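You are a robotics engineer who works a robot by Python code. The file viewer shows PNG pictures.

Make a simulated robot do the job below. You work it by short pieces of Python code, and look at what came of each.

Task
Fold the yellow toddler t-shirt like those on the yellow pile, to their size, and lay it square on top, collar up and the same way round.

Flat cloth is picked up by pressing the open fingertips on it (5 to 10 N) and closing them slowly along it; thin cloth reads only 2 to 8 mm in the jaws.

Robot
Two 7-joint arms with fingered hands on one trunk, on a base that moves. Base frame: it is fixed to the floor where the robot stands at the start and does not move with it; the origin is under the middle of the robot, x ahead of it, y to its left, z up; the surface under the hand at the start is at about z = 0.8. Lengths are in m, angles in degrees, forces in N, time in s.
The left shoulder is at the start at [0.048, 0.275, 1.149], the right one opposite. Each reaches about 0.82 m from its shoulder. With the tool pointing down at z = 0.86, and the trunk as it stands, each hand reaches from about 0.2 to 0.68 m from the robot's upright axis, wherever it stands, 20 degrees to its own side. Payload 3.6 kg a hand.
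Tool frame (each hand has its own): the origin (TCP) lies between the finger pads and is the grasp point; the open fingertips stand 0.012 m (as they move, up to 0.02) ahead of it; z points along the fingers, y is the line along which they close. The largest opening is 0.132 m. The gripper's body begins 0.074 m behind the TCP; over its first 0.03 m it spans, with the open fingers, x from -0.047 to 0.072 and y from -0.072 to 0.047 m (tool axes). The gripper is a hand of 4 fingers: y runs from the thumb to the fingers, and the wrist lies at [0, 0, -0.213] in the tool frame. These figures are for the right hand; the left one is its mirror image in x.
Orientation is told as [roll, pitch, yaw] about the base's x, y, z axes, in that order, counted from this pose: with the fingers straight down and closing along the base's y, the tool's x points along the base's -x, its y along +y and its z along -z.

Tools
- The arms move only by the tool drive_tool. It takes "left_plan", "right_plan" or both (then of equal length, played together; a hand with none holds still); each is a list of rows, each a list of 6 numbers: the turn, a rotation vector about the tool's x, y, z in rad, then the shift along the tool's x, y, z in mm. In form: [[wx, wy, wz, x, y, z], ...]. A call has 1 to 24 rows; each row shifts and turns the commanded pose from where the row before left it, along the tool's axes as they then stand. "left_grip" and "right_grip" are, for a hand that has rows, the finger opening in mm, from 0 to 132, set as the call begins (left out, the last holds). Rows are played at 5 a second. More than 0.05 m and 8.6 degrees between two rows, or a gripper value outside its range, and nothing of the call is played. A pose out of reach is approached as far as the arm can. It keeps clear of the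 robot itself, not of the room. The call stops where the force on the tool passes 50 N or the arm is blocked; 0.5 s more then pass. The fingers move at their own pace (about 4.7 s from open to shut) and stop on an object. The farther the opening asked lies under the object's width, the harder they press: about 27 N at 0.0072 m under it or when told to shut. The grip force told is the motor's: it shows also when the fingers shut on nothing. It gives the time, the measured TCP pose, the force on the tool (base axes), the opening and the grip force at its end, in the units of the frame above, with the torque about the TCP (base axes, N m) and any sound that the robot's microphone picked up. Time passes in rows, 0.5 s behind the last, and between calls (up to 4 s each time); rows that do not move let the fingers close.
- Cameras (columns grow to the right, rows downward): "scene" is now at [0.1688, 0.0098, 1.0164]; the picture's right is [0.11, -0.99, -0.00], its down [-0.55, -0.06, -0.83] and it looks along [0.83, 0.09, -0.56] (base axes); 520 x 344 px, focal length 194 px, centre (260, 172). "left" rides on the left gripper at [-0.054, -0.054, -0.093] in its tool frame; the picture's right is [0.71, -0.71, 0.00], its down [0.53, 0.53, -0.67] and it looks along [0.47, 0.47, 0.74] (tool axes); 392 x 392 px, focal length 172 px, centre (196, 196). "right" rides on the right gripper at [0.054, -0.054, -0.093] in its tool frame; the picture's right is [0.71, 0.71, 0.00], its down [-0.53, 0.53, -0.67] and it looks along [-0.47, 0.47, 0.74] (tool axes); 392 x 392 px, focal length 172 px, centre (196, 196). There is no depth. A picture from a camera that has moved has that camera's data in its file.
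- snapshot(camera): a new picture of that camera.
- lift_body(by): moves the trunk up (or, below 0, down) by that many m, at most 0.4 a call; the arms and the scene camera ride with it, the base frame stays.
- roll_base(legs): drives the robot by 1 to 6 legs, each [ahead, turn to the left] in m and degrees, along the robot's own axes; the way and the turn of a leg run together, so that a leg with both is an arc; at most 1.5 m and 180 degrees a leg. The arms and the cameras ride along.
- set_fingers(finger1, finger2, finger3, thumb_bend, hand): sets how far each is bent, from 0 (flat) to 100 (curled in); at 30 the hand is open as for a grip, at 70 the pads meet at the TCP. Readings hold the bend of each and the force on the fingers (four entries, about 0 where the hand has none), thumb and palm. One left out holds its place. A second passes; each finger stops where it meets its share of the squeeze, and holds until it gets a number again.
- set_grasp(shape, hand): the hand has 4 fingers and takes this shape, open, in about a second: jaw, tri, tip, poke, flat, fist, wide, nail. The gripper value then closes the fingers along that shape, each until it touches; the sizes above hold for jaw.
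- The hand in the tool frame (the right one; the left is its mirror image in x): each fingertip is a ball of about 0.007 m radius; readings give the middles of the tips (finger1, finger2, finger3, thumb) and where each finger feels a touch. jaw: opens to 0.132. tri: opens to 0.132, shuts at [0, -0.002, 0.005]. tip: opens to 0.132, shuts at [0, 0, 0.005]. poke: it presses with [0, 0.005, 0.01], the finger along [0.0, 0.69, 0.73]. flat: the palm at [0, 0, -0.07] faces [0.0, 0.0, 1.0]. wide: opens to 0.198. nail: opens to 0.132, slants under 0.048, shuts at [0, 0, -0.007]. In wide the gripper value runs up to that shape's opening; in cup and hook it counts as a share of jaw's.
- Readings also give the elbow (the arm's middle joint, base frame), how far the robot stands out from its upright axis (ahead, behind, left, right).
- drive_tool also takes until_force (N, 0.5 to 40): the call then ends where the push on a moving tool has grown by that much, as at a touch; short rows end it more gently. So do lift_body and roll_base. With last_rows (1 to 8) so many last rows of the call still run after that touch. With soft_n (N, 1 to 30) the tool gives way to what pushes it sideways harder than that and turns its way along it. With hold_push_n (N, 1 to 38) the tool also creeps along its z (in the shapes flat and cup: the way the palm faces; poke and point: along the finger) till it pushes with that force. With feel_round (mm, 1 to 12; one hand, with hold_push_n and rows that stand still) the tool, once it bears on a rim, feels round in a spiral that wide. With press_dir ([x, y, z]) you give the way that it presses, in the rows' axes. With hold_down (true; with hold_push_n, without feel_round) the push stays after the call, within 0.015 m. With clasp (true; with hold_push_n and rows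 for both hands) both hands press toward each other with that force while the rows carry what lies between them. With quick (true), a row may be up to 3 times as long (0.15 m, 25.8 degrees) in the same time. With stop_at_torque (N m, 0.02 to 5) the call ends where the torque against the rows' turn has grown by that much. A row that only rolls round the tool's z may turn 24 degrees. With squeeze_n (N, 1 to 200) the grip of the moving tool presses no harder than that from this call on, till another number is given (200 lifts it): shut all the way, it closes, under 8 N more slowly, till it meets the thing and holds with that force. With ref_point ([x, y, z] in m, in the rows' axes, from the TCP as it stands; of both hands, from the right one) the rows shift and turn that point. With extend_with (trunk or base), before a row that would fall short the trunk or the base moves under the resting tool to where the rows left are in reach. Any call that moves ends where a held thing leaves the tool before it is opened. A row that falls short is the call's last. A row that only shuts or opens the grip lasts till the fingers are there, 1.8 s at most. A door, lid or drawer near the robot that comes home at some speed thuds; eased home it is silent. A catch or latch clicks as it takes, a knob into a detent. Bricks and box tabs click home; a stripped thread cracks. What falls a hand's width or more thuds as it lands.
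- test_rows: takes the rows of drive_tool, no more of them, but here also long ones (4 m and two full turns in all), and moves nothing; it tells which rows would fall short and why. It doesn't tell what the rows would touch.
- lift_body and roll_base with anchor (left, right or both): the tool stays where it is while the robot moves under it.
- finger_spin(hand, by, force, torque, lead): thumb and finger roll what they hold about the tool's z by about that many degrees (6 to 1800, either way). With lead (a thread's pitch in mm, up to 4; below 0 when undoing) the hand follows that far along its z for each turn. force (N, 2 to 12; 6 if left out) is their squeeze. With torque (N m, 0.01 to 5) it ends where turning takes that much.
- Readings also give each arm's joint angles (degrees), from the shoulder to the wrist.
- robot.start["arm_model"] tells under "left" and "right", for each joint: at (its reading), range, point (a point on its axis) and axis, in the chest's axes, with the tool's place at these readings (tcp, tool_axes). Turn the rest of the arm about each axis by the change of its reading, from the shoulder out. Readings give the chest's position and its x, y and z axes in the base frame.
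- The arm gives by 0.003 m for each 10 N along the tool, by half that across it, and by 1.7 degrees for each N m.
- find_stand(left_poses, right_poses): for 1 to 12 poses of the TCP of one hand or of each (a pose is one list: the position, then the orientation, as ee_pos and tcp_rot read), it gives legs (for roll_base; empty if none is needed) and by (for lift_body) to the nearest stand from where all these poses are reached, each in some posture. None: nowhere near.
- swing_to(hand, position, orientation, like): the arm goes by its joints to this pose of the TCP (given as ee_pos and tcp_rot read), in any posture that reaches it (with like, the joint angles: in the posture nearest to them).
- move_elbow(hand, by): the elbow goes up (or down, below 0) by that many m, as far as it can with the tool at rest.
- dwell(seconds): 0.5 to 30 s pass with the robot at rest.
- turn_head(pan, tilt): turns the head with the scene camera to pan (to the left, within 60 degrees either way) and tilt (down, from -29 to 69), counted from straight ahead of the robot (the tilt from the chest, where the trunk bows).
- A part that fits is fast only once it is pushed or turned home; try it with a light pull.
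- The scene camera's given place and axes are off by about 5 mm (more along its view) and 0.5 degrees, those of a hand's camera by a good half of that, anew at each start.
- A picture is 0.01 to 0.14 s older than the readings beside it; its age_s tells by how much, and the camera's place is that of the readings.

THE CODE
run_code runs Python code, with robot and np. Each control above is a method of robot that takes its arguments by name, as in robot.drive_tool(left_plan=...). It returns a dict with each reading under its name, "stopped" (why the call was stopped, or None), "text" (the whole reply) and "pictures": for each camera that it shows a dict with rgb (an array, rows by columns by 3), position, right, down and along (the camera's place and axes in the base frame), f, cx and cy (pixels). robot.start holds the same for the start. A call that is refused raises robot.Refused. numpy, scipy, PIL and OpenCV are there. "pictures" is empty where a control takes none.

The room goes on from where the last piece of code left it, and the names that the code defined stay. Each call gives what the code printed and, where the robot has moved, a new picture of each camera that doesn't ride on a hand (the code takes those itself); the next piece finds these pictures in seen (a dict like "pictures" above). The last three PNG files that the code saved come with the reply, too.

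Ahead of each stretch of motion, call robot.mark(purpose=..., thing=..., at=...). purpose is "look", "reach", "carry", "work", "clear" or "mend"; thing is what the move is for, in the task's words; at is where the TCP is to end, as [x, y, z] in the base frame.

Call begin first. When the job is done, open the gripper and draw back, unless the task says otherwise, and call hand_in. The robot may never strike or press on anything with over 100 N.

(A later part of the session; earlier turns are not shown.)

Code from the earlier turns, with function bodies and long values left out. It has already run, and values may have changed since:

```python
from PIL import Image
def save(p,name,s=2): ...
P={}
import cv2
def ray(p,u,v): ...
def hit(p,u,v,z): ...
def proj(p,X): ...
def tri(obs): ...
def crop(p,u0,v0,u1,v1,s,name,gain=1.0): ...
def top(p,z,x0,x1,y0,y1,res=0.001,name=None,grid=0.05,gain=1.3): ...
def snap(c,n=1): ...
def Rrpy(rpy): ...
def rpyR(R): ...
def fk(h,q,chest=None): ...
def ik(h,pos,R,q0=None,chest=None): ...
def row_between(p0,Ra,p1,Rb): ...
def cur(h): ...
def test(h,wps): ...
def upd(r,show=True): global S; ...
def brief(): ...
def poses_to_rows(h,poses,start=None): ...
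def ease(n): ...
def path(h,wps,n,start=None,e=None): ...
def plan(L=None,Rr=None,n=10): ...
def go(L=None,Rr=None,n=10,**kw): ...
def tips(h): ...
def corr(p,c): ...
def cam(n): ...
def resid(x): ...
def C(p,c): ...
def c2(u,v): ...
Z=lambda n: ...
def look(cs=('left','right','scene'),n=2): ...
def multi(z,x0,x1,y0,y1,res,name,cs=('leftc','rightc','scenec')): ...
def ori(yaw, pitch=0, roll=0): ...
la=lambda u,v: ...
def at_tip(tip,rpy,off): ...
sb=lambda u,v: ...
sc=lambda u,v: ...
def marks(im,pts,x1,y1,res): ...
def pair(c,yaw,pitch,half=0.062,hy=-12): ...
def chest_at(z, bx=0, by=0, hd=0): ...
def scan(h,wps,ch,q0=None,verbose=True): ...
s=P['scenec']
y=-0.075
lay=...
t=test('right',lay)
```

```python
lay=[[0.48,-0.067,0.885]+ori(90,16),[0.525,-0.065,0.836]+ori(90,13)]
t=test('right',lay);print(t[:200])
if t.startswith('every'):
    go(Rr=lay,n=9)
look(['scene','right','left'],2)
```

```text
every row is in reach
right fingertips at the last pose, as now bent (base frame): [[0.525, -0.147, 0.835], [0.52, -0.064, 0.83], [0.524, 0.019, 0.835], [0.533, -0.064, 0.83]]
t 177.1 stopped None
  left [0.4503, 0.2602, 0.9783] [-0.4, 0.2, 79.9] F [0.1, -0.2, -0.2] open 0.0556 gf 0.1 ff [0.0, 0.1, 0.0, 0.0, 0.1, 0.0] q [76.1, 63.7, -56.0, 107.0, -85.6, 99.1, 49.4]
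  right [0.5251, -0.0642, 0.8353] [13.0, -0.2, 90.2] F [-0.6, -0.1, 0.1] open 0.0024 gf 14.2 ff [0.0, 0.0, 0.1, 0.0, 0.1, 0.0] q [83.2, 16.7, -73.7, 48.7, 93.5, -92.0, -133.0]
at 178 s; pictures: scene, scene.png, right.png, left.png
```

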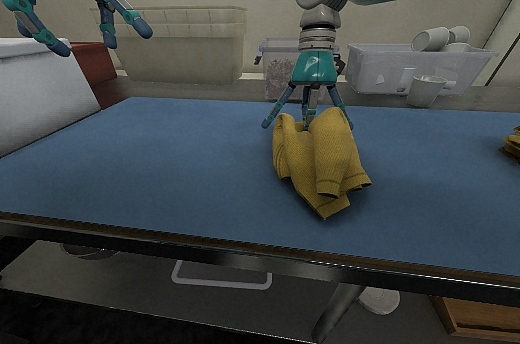

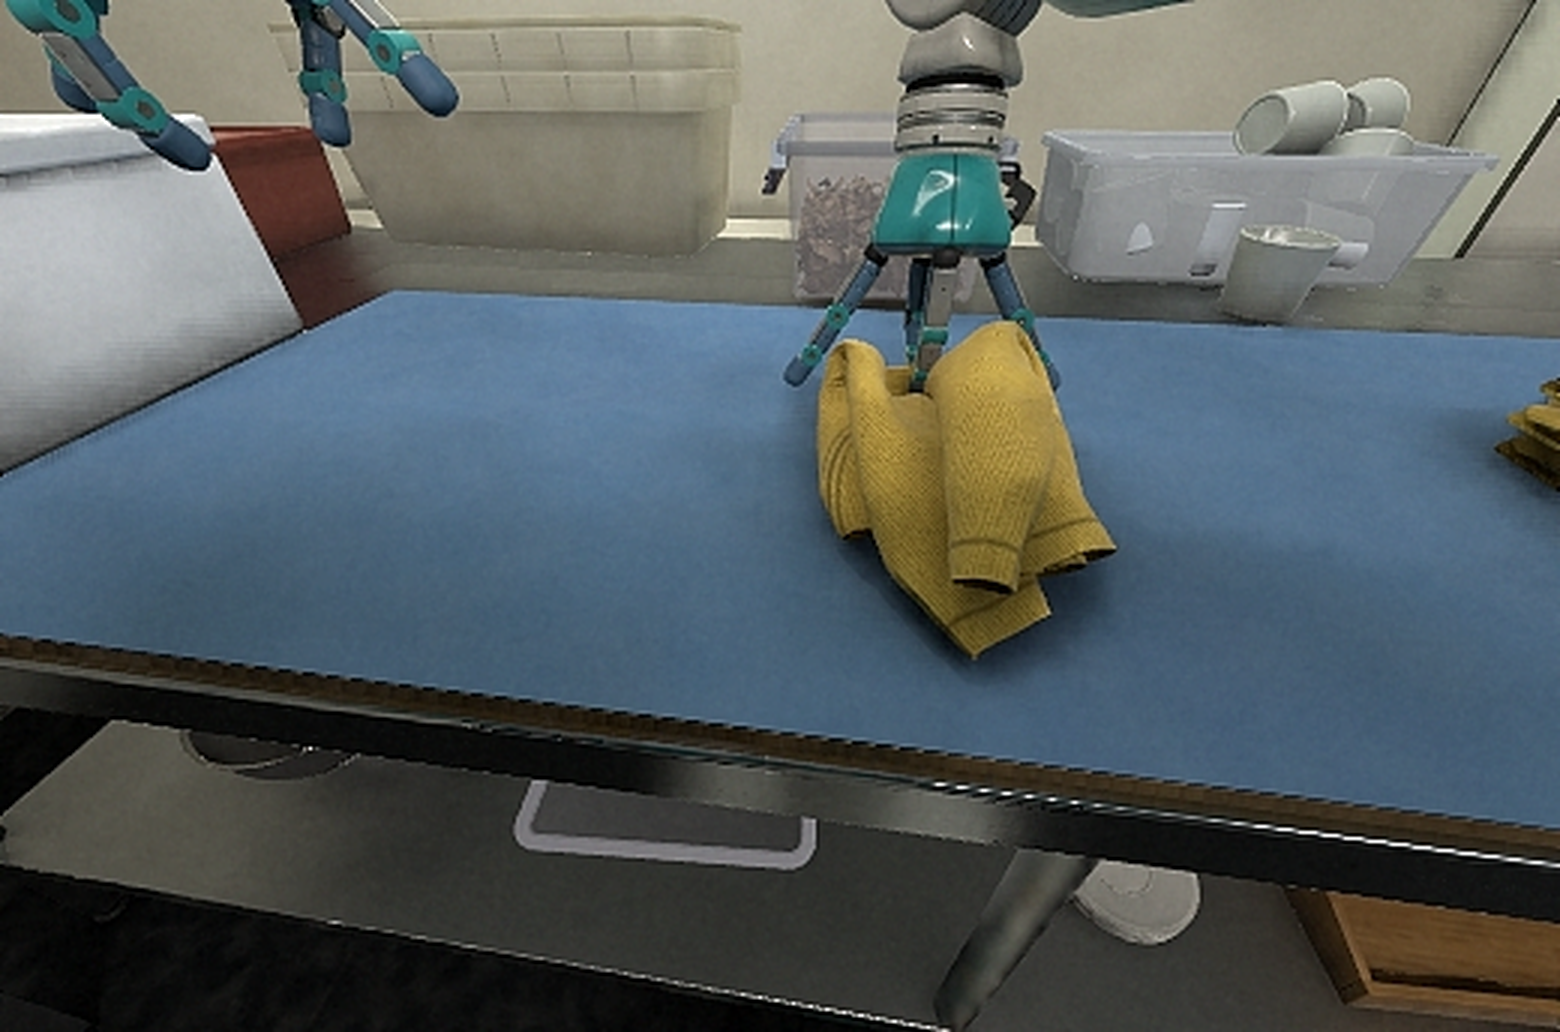

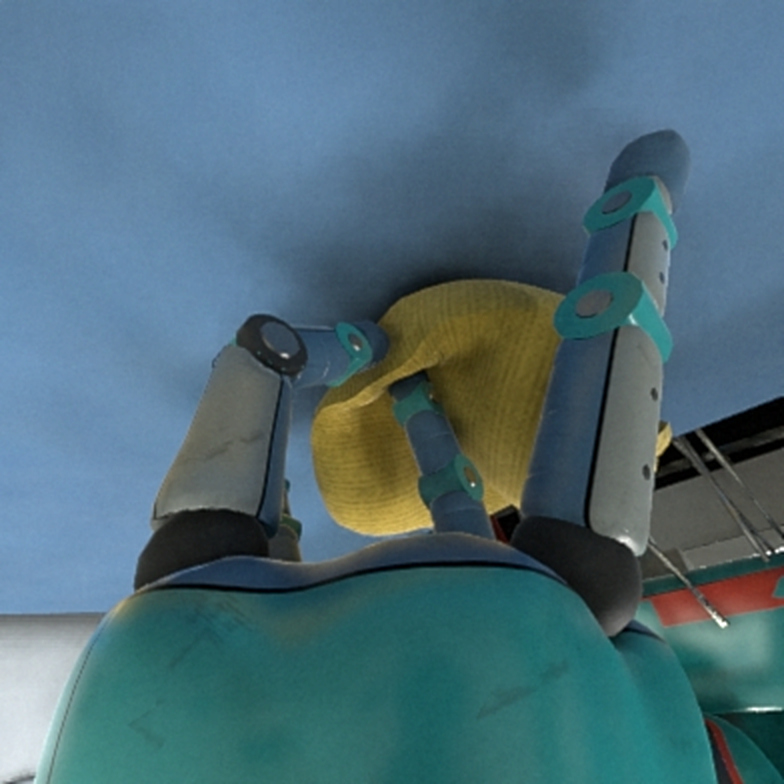

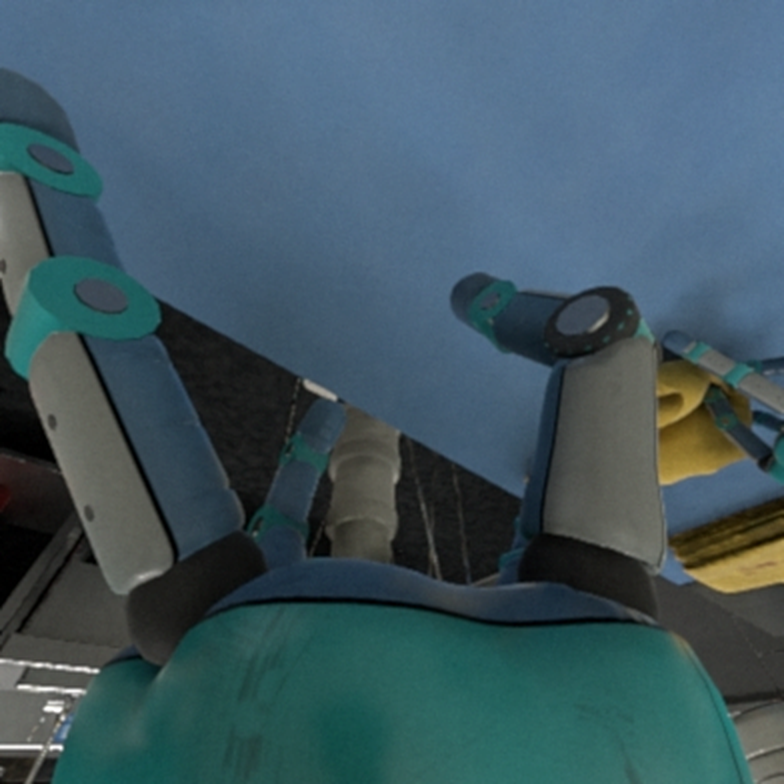

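```python
upd(robot.drive_tool(right_plan=Z(3),right_grip=30))
robot.mark(purpose="mend",thing="folded yellow t-shirt: both fold corners",at=[0.47,-0.16,0.96])
Rw=[[0.522,-0.066,0.90]+ori(88,10),[0.50,-0.11,0.95]+ori(84,4),[0.47,-0.165,0.965]+ori(80,0)]
Lw=[[0.46,0.16,0.975]+ori(80,0),[0.47,0.06,0.965]+ori(80,0)]
print(test('right',Rw)[:60],test('left',Lw)[:60])
go(Lw,Rw,n=11,right_grip=50,left_grip=50)
look(['scene','right','left'],3)
```

```text
t 179.3 stopped None
  left [0.4503, 0.2601, 0.9783] [-0.4, 0.2, 79.9] F [0.1, -0.2, -0.2] open 0.0556 gf 0.1 ff [0.1, 0.1, 0.1, 0.1, 0.1, 0.0] q [76.1, 63.7, -56.0, 107.0, -85.6, 99.1, 49.4]
  right [0.5248, -0.0643, 0.8359] [13.0, -0.2, 90.2] F [0.0, 0.0, -0.1] open 0.0304 gf 0.1 ff [0.0, 0.0, 0.0, 0.0, 0.0, 0.0] q [83.2, 16.8, -73.7, 49.1, 93.5, -91.9, -132.8]
every row is in reach
right fingertips at the last pose, as  every row is in reach
left fingertips at the last pose, as n
t 182.1 stopped None
  left [0.4698, 0.059, 0.965] [0.0, -0.1, 80.0] F [0.4, -0.3, 0.0] open 0.0496 gf 0.0 ff [0.0, 0.1, 0.0, 0.0, 0.0, 0.0] q [87.9, 31.0, -63.3, 87.4, -90.8, 98.9, 63.5]
  right [0.4695, -0.1645, 0.9653] [0.2, 0.0, 79.8] F [0.0, 0.3, 0.1] open 0.0496 gf 0.1 ff [0.0, 0.1, 0.0, 0.0, 0.1, 0.0] q [87.6, 50.0, -69.2, 98.3, 95.9, -93.0, -103.2]
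at 182 s; pictures: scene, scene.png, right.png, left.png
```

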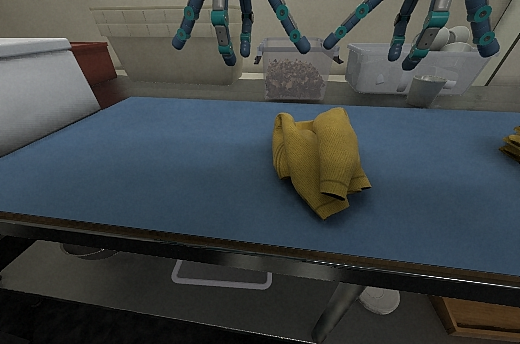

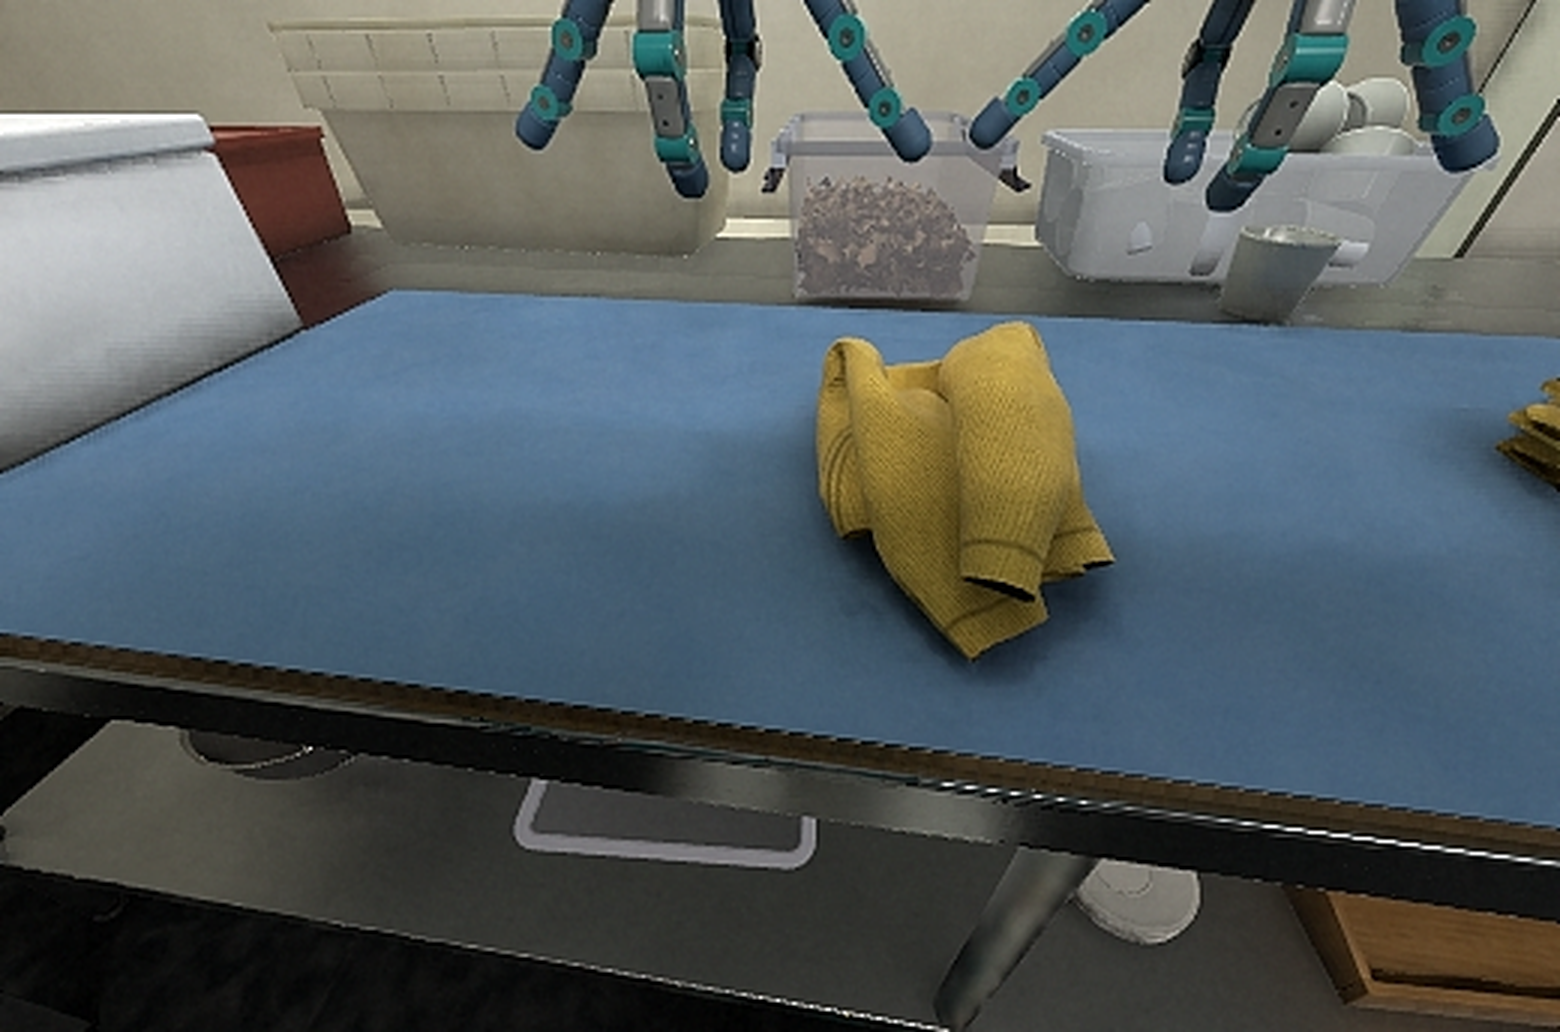

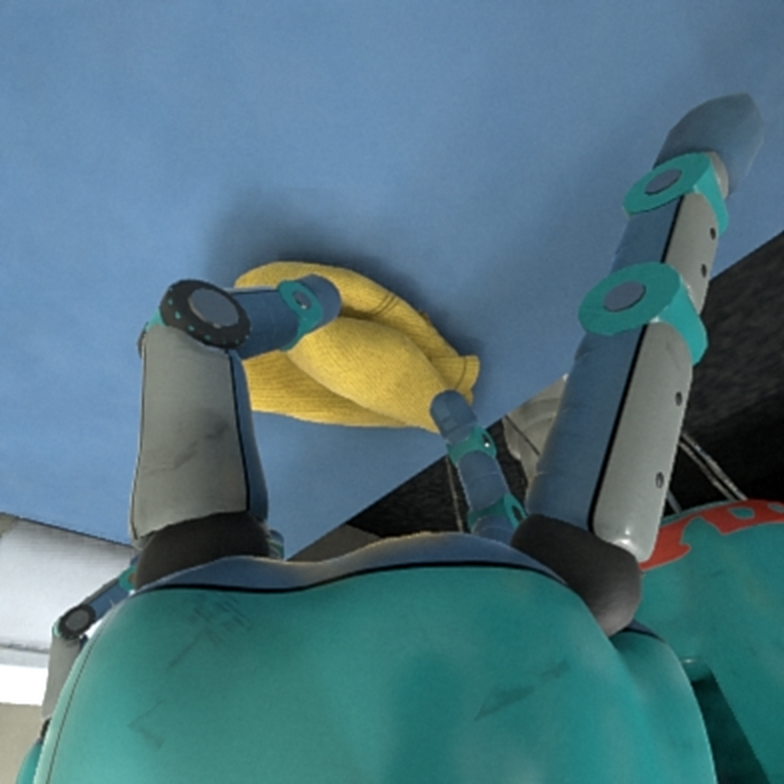

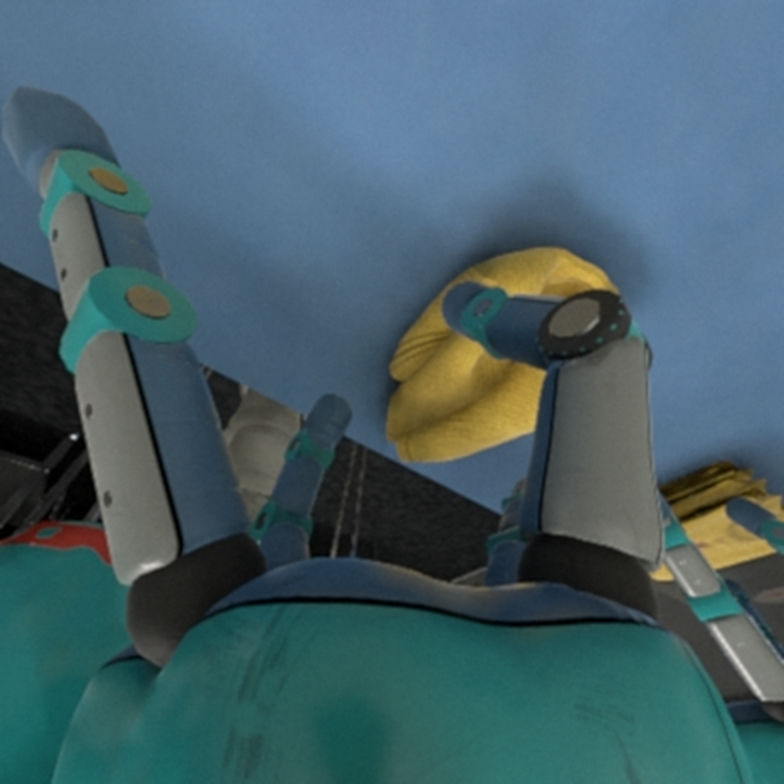

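```python
crop(P['scenec'],260,95,385,230,8,'a.png',1.9)
crop(P['leftc'],180,110,330,245,7,'b.png',1.5)
crop(P['rightc'],100,115,255,230,7,'c.png',1.3)
for k in ['scenec','leftc','rightc']: print(k,P[k]['position'])
s=P['scenec']
for nm,(u,v) in {'L':(280,114),'R':(340,108)}.items():
    for z in [0.85,0.86,0.87,0.88,0.89,0.90]:
        w=hit(s,u,v,z);print(nm,np.round(w,3),'left',np.round((proj(P['leftc'],w)-[180,110])*7),'right',np.round((proj(P['rightc'],w)-[100,115])*7))
```

```text
scenec [0.15592519 0.00648589 1.00493364]
leftc [0.5292844  0.10068781 1.05615262]
rightc [ 0.51129061 -0.22778421  1.06092309]
L [ 0.548 -0.007  0.85 ] left [755. -66.] right [-55. 463.]
L [ 0.523 -0.006  0.86 ] left [639.  93.] right [ 44. 547.]
L [ 0.497 -0.005  0.87 ] left [529. 241.] right [141. 628.]
L [ 0.472 -0.004  0.88 ] left [426. 381.] right [236. 708.]
L [ 0.447 -0.003  0.89 ] left [329. 513.] right [329. 787.]
L [ 0.421 -0.003  0.9  ] left [238. 637.] right [420. 863.]
R [ 0.591 -0.139  0.85 ] left [1426.  196.] right [-131. -273.]
R [ 0.563 -0.13   0.86 ] left [1268.  314.] right [ 21. -72.]
R [ 0.534 -0.121  0.87 ] left [1116.  427.] right [160. 111.]
R [ 0.506 -0.111  0.88 ] left [969. 536.] right [286. 278.]
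R [ 0.478 -0.102  0.89 ] left [828. 641.] right [403. 432.]
R [ 0.45  -0.092  0.9  ] left [692. 742.] right [510. 573.]
at 182 s; pictures: a.png, b.png, c.png
```

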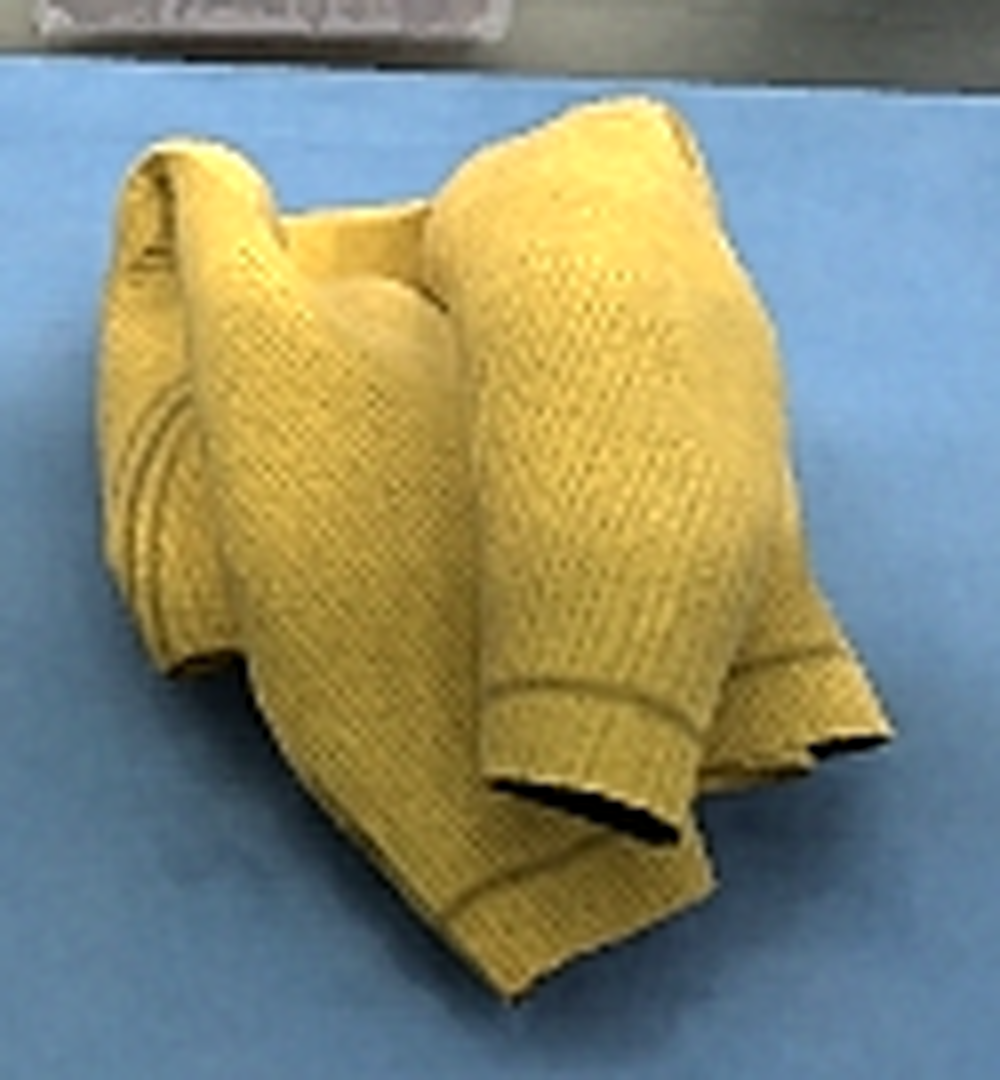

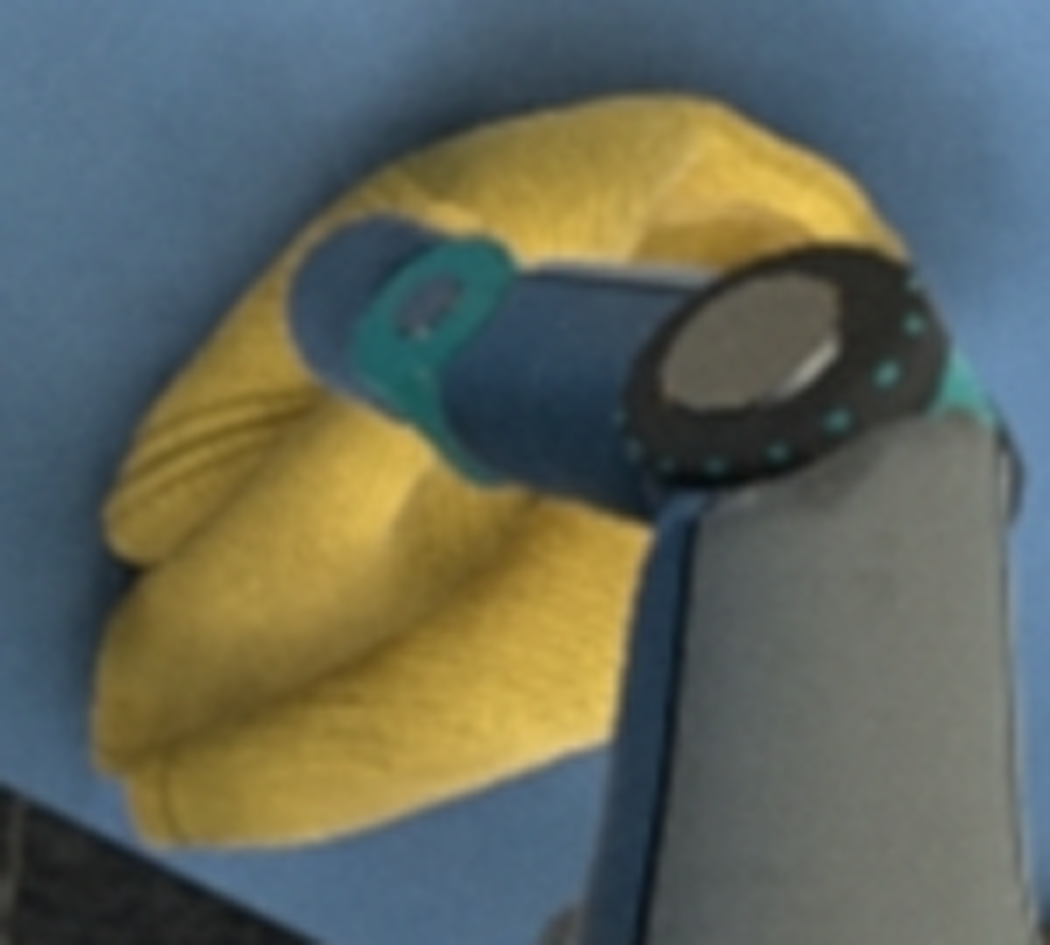

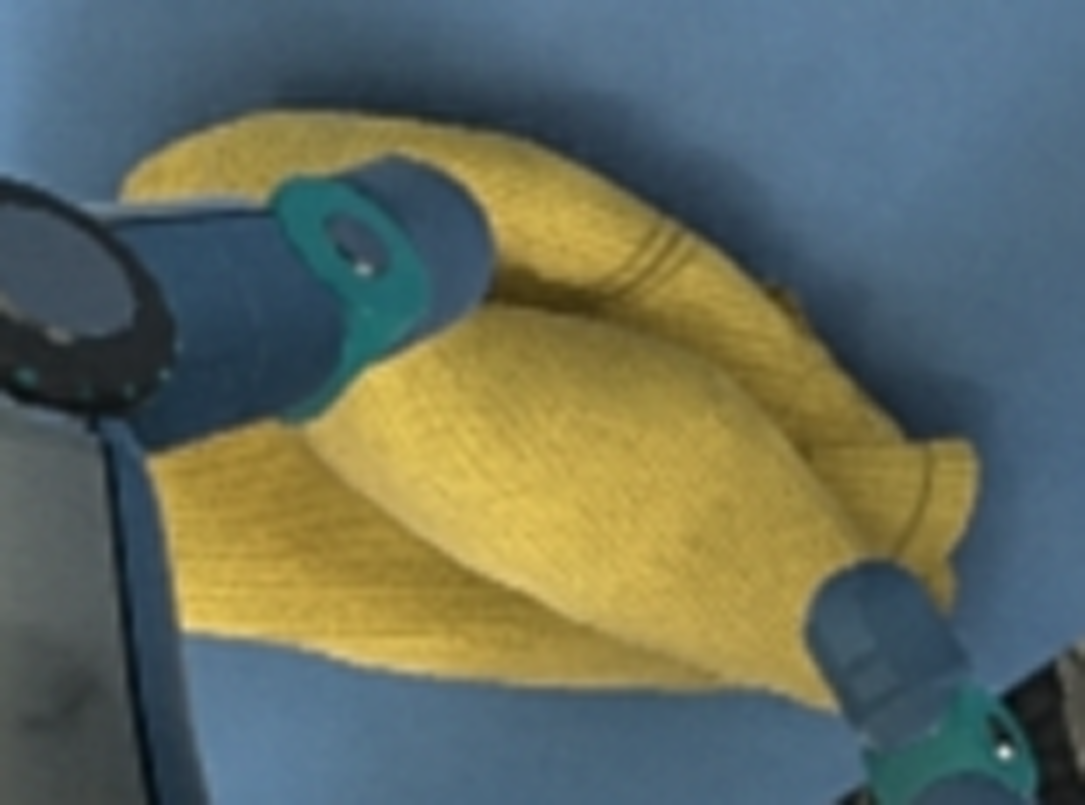

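```python
def handpts(h,p,R,op=0.05,sp=0.095):
    # rough capsule centres of the hand (tool frame) with radii
    pts=[]
    def chain(d,r_tip,ztip,r_kn):
        nodes=[(r_tip,ztip),((r_tip+r_kn)/2+0.002,-0.018),(r_kn,-0.040),(0.036,-0.078)]
        for (a,b),(c,e) in zip(nodes[:-1],nodes[1:]):
            for t in np.linspace(0,1,4): pts.append(np.r_[np.array(d)*(a+(c-a)*t),b+(e-b)*t,0.009])
    rt=op/2+0.007
    chain((0,1),rt,0.005,0.036+rt*0.55);chain((0,-1),rt,0.005,0.036+rt*0.55)
    chain((1,0),sp,-0.005,0.068);chain((-1,0),sp,-0.005,0.068)
    for z in (-0.09,-0.11,-0.13,-0.16,-0.19,-0.213): pts.append(np.r_[0,0,z,0.045])
    pts.append(np.r_[0.054 if h=='right' else -0.054,-0.054,-0.10,0.02])
    pts=np.array(pts); return pts[:,:3]@R.T+p,pts[:,3]
def gap(pl,pr,op=0.05,sp=0.095):
    a,ra=handpts('left',*pl,op,sp);b,rb=handpts('right',*pr,op,sp)
    return (np.linalg.norm(a[:,None]-b[None],axis=2)-ra[:,None]-rb[None]).min()
def back(w,d): return list(np.array(w[:3])-d*Rrpy(w[3:])[:,2])+list(w[3:])
def pr_(w): return np.array(w[:3]),Rrpy(w[3:])
GL=[0.490,-0.010,0.858]+ori(155,12,-22);GR=[0.495,-0.100,0.866]+ori(28,12,24)
print('gap at grip',gap(pr_(GL),pr_(GR)),'hover',gap(pr_(back(GL,.06)),pr_(back(GR,.06))))
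Lw=[[0.485,0.055,0.95]+ori(130,7,-14),back(GL,0.065)];Rw=[[0.485,-0.16,0.955]+ori(45,7,15),back(GR,0.065)]
print([round(gap(a,b),3) for a,b in zip(path('left',Lw,14),path('right',Rw,14))])
print(test('left',Lw+[GL])[:200]);print(test('right',Rw+[GR])[:200])
```

```text
gap at grip 0.001913764812916205 hover 0.04579551242843427
[np.float64(0.03), np.float64(0.029), np.float64(0.029), np.float64(0.03), np.float64(0.033), np.float64(0.039), np.float64(0.047), np.float64(0.057), np.float64(0.067), np.float64(0.069), np.float64(0.065), np.float64(0.059), np.float64(0.054), np.float64(0.05)]
every row is in reach
left fingertips at the last pose, as now bent (base frame): [[0.406, 0.029, 0.866], [0.478, -0.037, 0.866], [0.573, -0.043, 0.858], [0.499, 0.015, 0.84]]
every row is in reach
right fingertips at the last pose, as now bent (base frame): [[0.413, -0.142, 0.871], [0.482, -0.072, 0.875], [0.585, -0.062, 0.875], [0.507, -0.124, 0.847]]
at 182 s; pictures: scene
```

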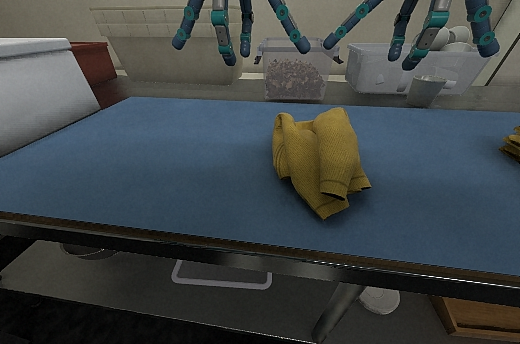

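```python
robot.mark(purpose="mend",thing="folded yellow t-shirt: both fold corners",at=GR[:3])
go(Lw,Rw,n=15)
look(['scene','right','left'],3)
```

```text
t 185.6 stopped None
  left [0.5021, 0.0147, 0.9165] [24.7, -2.0, 156.8] F [0.1, -0.4, 0.1] open 0.0496 gf 0.0 ff [0.1, 0.1, 0.0, 0.1, 0.0, 0.0] q [79.1, 26.2, -58.5, 69.6, -82.0, 85.7, 123.5]
  right [0.5079, -0.1262, 0.9236] [26.5, -0.3, 25.6] F [-0.1, -0.2, -0.1] open 0.0496 gf 0.0 ff [0.0, 0.0, 0.1, 0.0, 0.0, 0.1] q [78.8, 45.1, -65.8, 78.4, 110.4, -81.5, -68.9]
at 186 s; pictures: scene, scene.png, right.png, left.png
```

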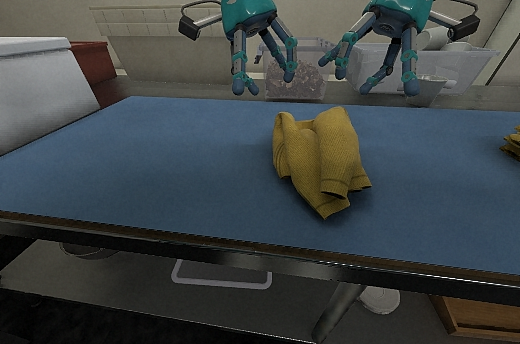

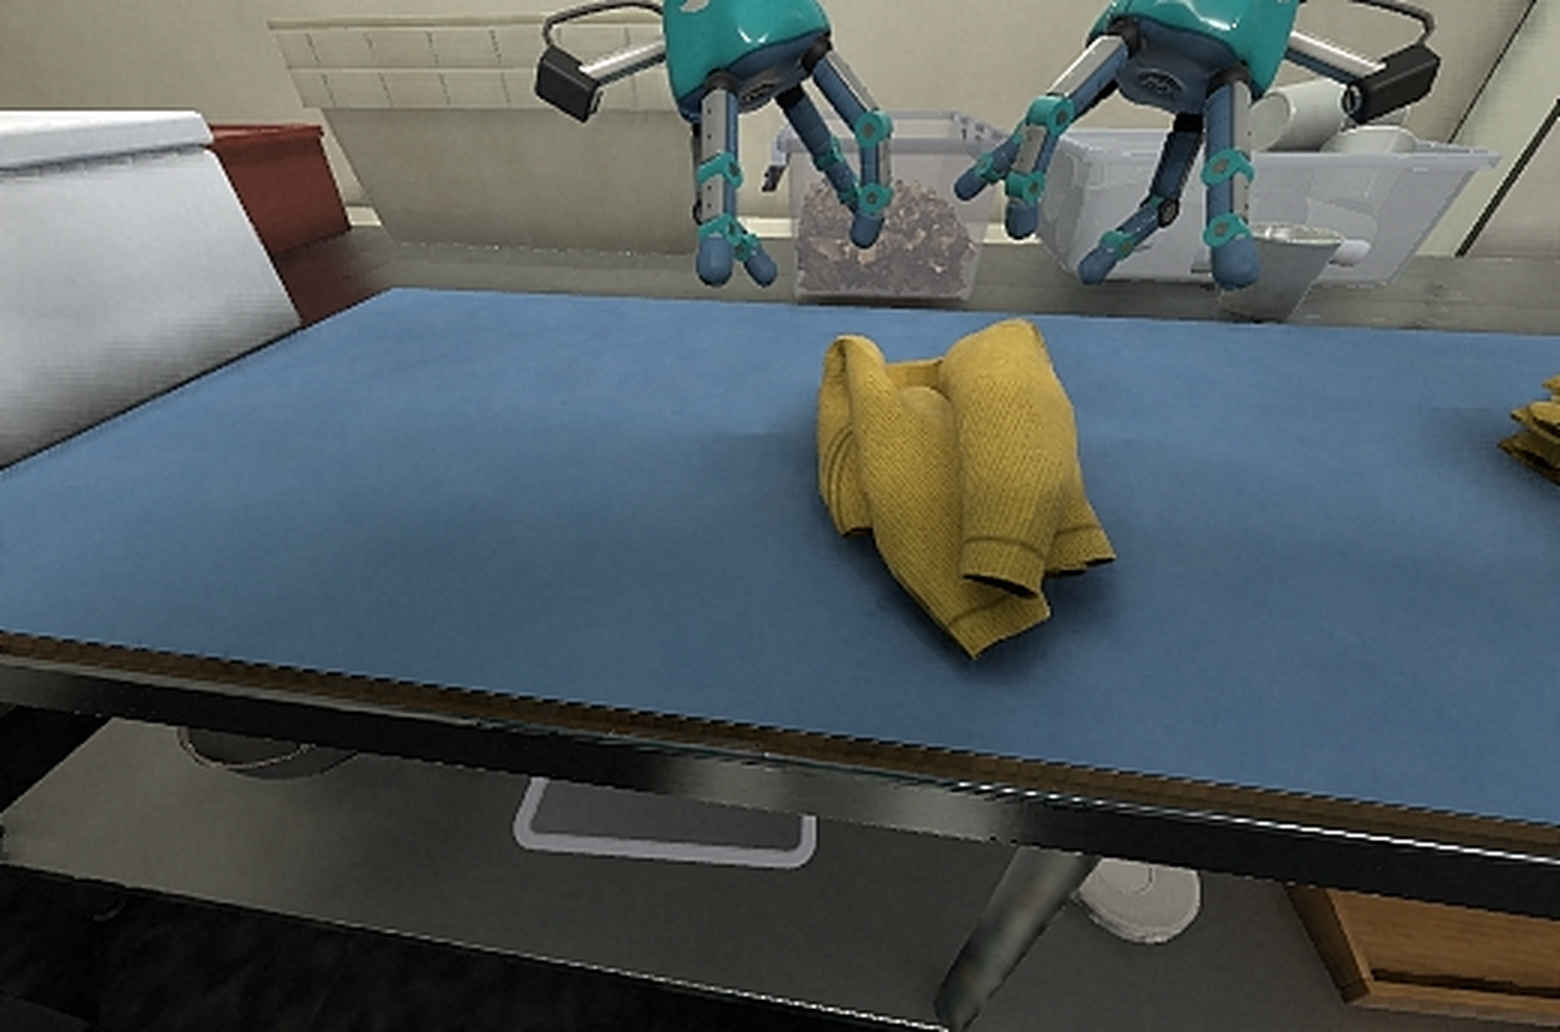

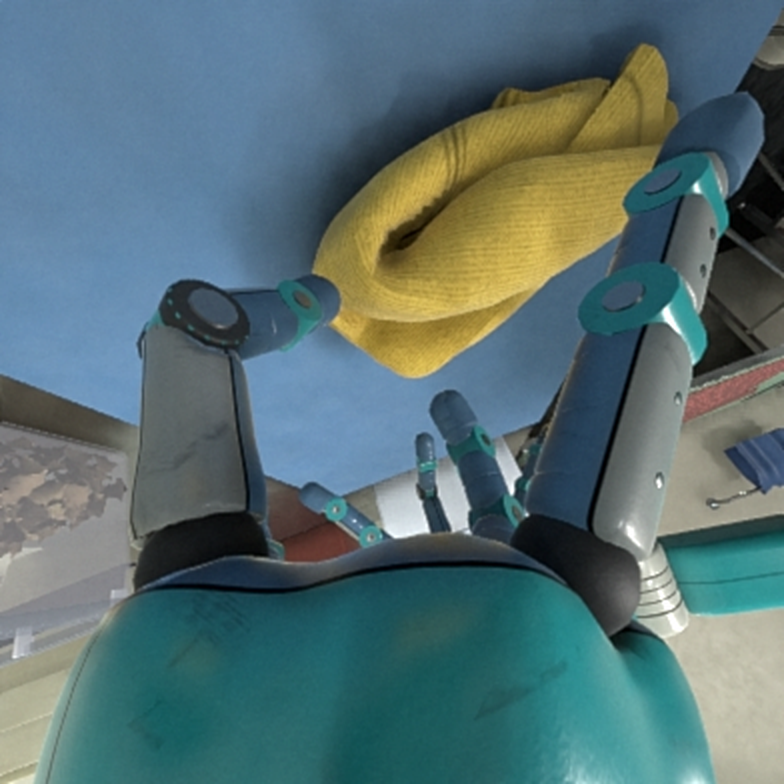

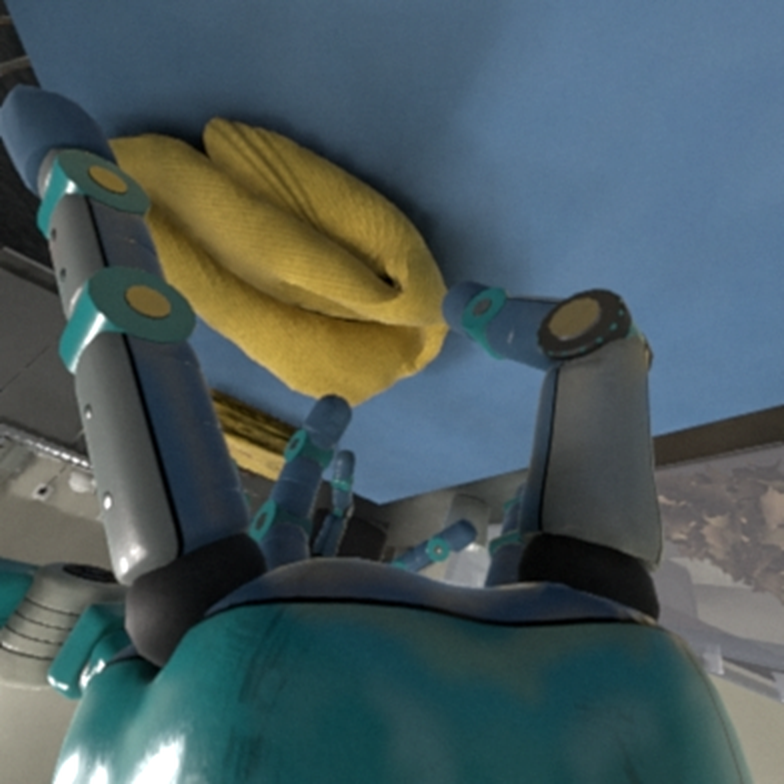

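```python
s,l,r=P['scenec'],P['leftc'],P['rightc']
def rayinfo(a,uv,zs,others):
    for z in zs:
        w=hit(a,*uv,z);print(np.round(w,3),[np.round(proj(o,w),1) for o in others])
print('L');rayinfo(s,(281,112.5),[0.86,0.87,0.875,0.88,0.885,0.89],[l,r])
print('R');rayinfo(s,(342,107.5),[0.875,0.88,0.885,0.89,0.895,0.90],[r,l])
def overlay(p,pts,box,sc,name,gain=1.3):
    u0,v0,u1,v1=box
    im=np.clip(p['rgb'][v0:v1,u0:u1].astype(float)*gain,0,255).astype(np.uint8)
    im=cv2.resize(im,None,fx=sc,fy=sc,interpolation=cv2.INTER_CUBIC)
    for w,c in pts:
        uv=(proj(p,np.array(w))-[u0,v0])*sc; d=(np.array(w)-p['position'])@p['along']
        cv2.circle(im,(int(uv[0]),int(uv[1])),max(2,int(0.007*p['f']/d*sc)),c,2)
    Image.fromarray(im).save(name)
def tipsat(w,op):
    p,R=pr_(w);return [(p+R@np.array([0,op/2+.007,.005]),(255,0,0)),(p+R@np.array([0,-op/2-.007,.005]),(0,0,255)),(p,(255,255,255))]
pts=tipsat(GL,.05)+tipsat(GR,.05)
overlay(s,pts,(260,90,385,230),7,'a.png',1.8);overlay(l,pts,(60,50,250,220),5,'b.png',1.5);overlay(r,pts,(140,20,345,210),5,'c.png',1.3)
```

```text
L
[ 0.526 -0.008  0.86 ] [array([230.1, 162.5]), array([190., 191.])]
[ 0.501 -0.007  0.87 ] [array([203.7, 156.7]), array([208.4, 190. ])]
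[ 0.488 -0.006  0.875] [array([189.3, 153.6]), array([217.9, 189.6])]
[ 0.475 -0.006  0.88 ] [array([174. , 150.3]), array([227.6, 189. ])]
[ 0.462 -0.005  0.885] [array([157.7, 146.7]), array([237.6, 188.5])]
[ 0.449 -0.005  0.89 ] [array([140.4, 142.9]), array([247.9, 188. ])]
R
[ 0.519 -0.119  0.875] [array([167.1, 149.7]), array([186.5, 210.4])]
[ 0.505 -0.114  0.88 ] [array([185. , 150.6]), array([177.3, 208. ])]
[ 0.491 -0.109  0.885] [array([202.8, 151.5]), array([167.4, 205.5])]
[ 0.476 -0.104  0.89 ] [array([220.3, 152.4]), array([156.7, 202.8])]
[ 0.462 -0.099  0.895] [array([237.7, 153.3]), array([145.3, 199.9])]
[ 0.448 -0.094  0.9  ] [array([254.9, 154.2]), array([132.9, 196.8])]
at 186 s; pictures: a.png, b.png, c.png
```

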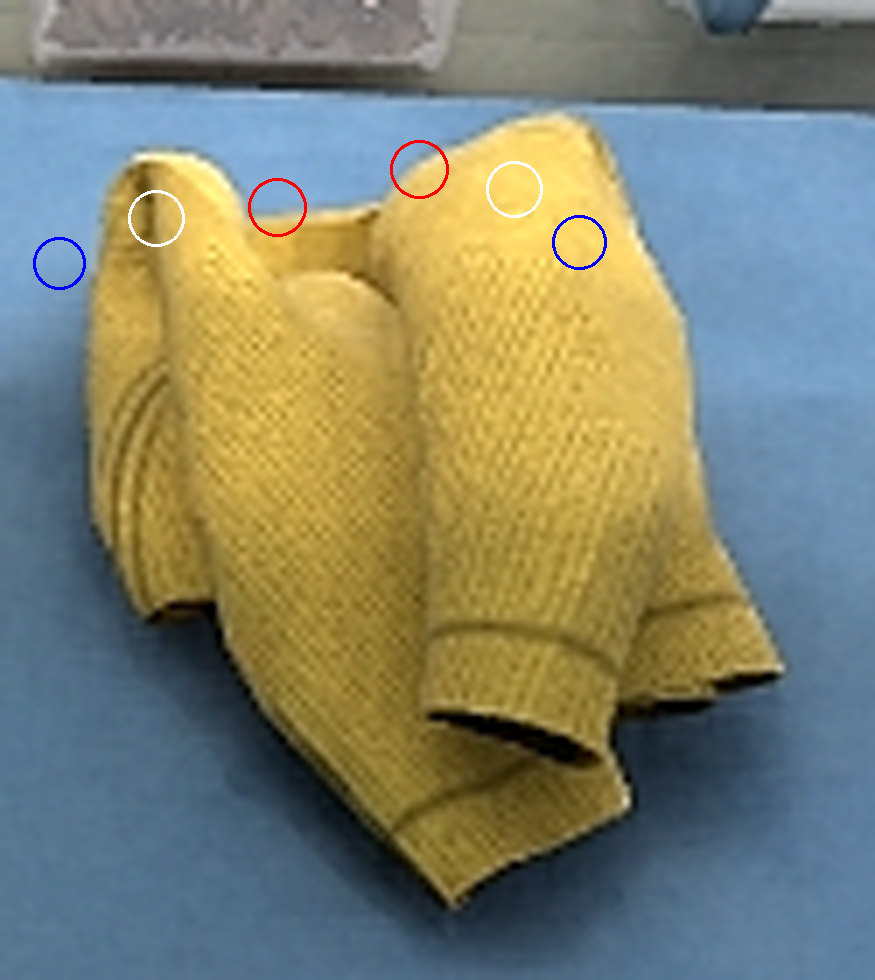

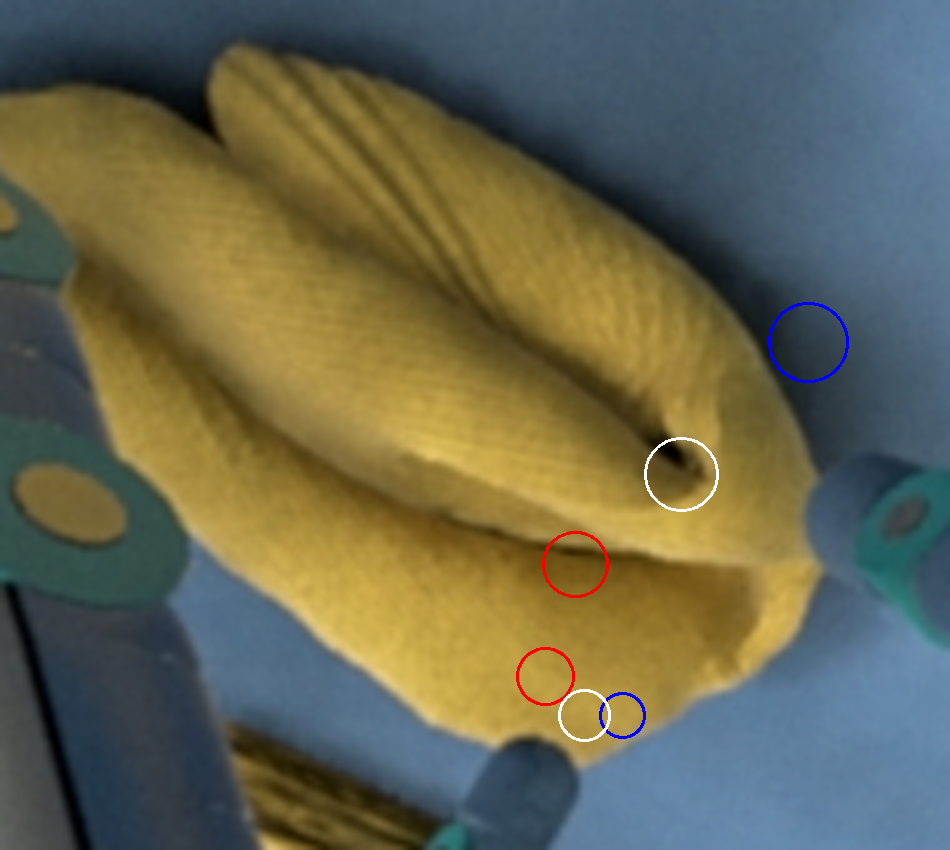

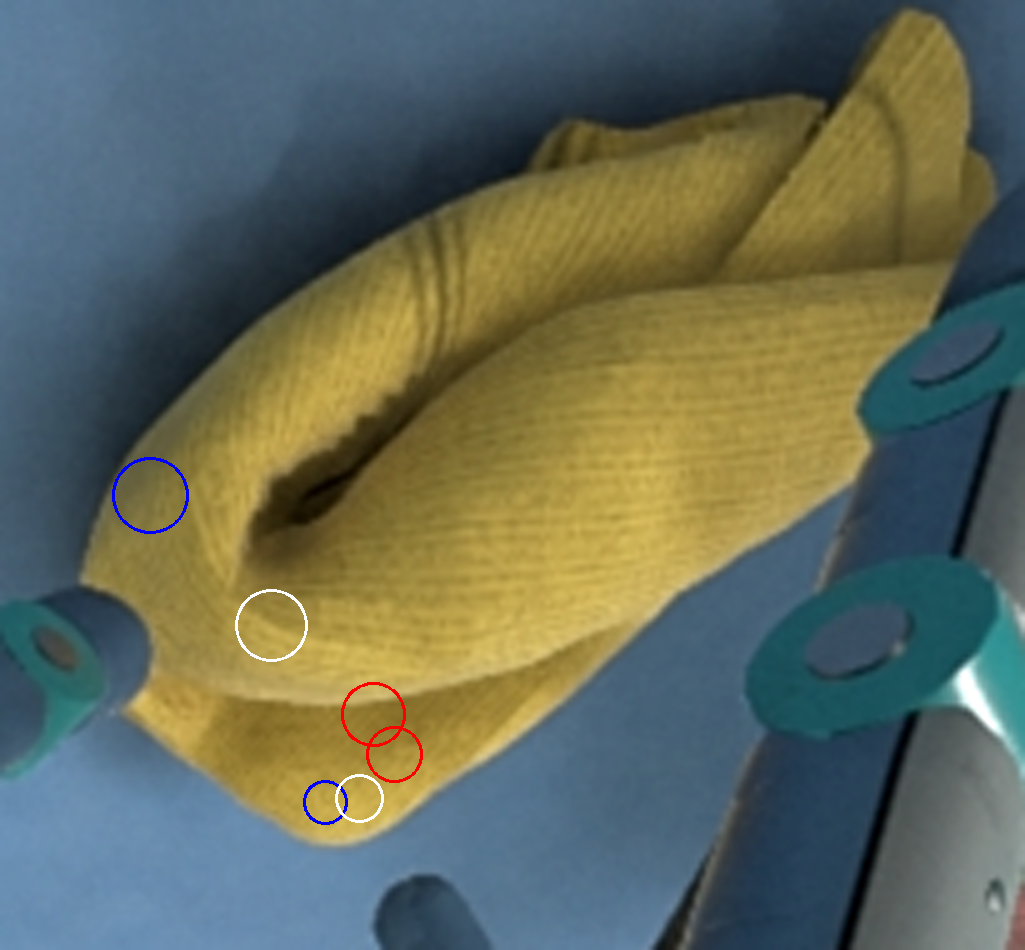

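```python
def cam_at(p,h,pos,rpy):
    p0,R0=cur(h);R1=Rrpy(rpy);T=R1@R0.T
    q=dict(p);q['position']=np.array(pos)+T@(p['position']-p0)
    for k in ('right','down','along'): q[k]=T@np.array(p[k])
    return q
r0=cam_at(r,'right',[0.4695,-0.1645,0.9653],[0.2,0,79.8]);l0=cam_at(l,'left',[0.4698,0.059,0.965],[0,-0.1,80])
print('R seam',tri([(r,228,94),(r0,187.1,157.1)]))
print('L seam',tri([(l,152,108),(s,283.6,143.6),(l0,226,167.5)]))
print('L shoulder',tri([(l,106,60),(s,281.5,178),(l0,195.5,186)]))
print('R shoulder',tri([(r,302,40),(r0,229,177.5)]))
print('R hem mid',tri([(r,322,22),(r0,239.5,178.5),(s,371.5,186.5)]))
GL=[0.495,-0.012,0.856]+ori(163,12,-22);GR=[0.499,-0.107,0.864]+ori(28,12,30)
print('gap',gap(pr_(GL),pr_(GR),0.058))
pts=tipsat(GL,.05)+tipsat(GR,.062)
overlay(s,pts,(260,90,385,230),5,'a.png',1.8);overlay(l,pts,(60,50,250,220),3,'b.png',1.5);overlay(r,pts,(140,20,345,210),3,'c.png',1.3)
k=plan([back(GL,0.03),GL],[back(GR,0.03),GR],8)
print(robot.test_rows(**k)['text'])
```

```text
R seam (array([ 0.45344516, -0.12779647,  0.85518069]), [array([-1.3,  0.7]), array([0.8, 0.4])])
L seam (array([ 0.43932204, -0.01228702,  0.84060809]), [array([3.1, 2.4]), array([0.1, 0.2]), array([-2. ,  1.2])])
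L shoulder (array([ 0.37568756, -0.00734152,  0.81858185]), [array([-1.,  1.]), array([-1.1,  0.5]), array([ 0.7, -0.2])])
R shoulder (array([ 0.36712445, -0.12163126,  0.82397352]), [array([-0.1,  0.1]), array([ 0., -0.])])
R hem mid (array([ 0.35490437, -0.13014957,  0.8275768 ]), [array([-0.9,  1.4]), array([-1.3,  0.3]), array([2.4, 0.9])])
gap 0.012374700136435818
every row is in reach
left fingertips at the last pose, as now bent (base frame): [[0.408, 0.015, 0.87], [0.488, -0.041, 0.864], [0.584, -0.034, 0.853], [0.5, 0.014, 0.839]]
right fingertips at the last pose, as now bent (base frame): [[0.416, -0.148, 0.865], [0.486, -0.08, 0.877], [0.589, -0.073, 0.877], [0.509, -0.129, 0.843]]
at 186 s; pictures: scene, a.png, b.png, c.png
```

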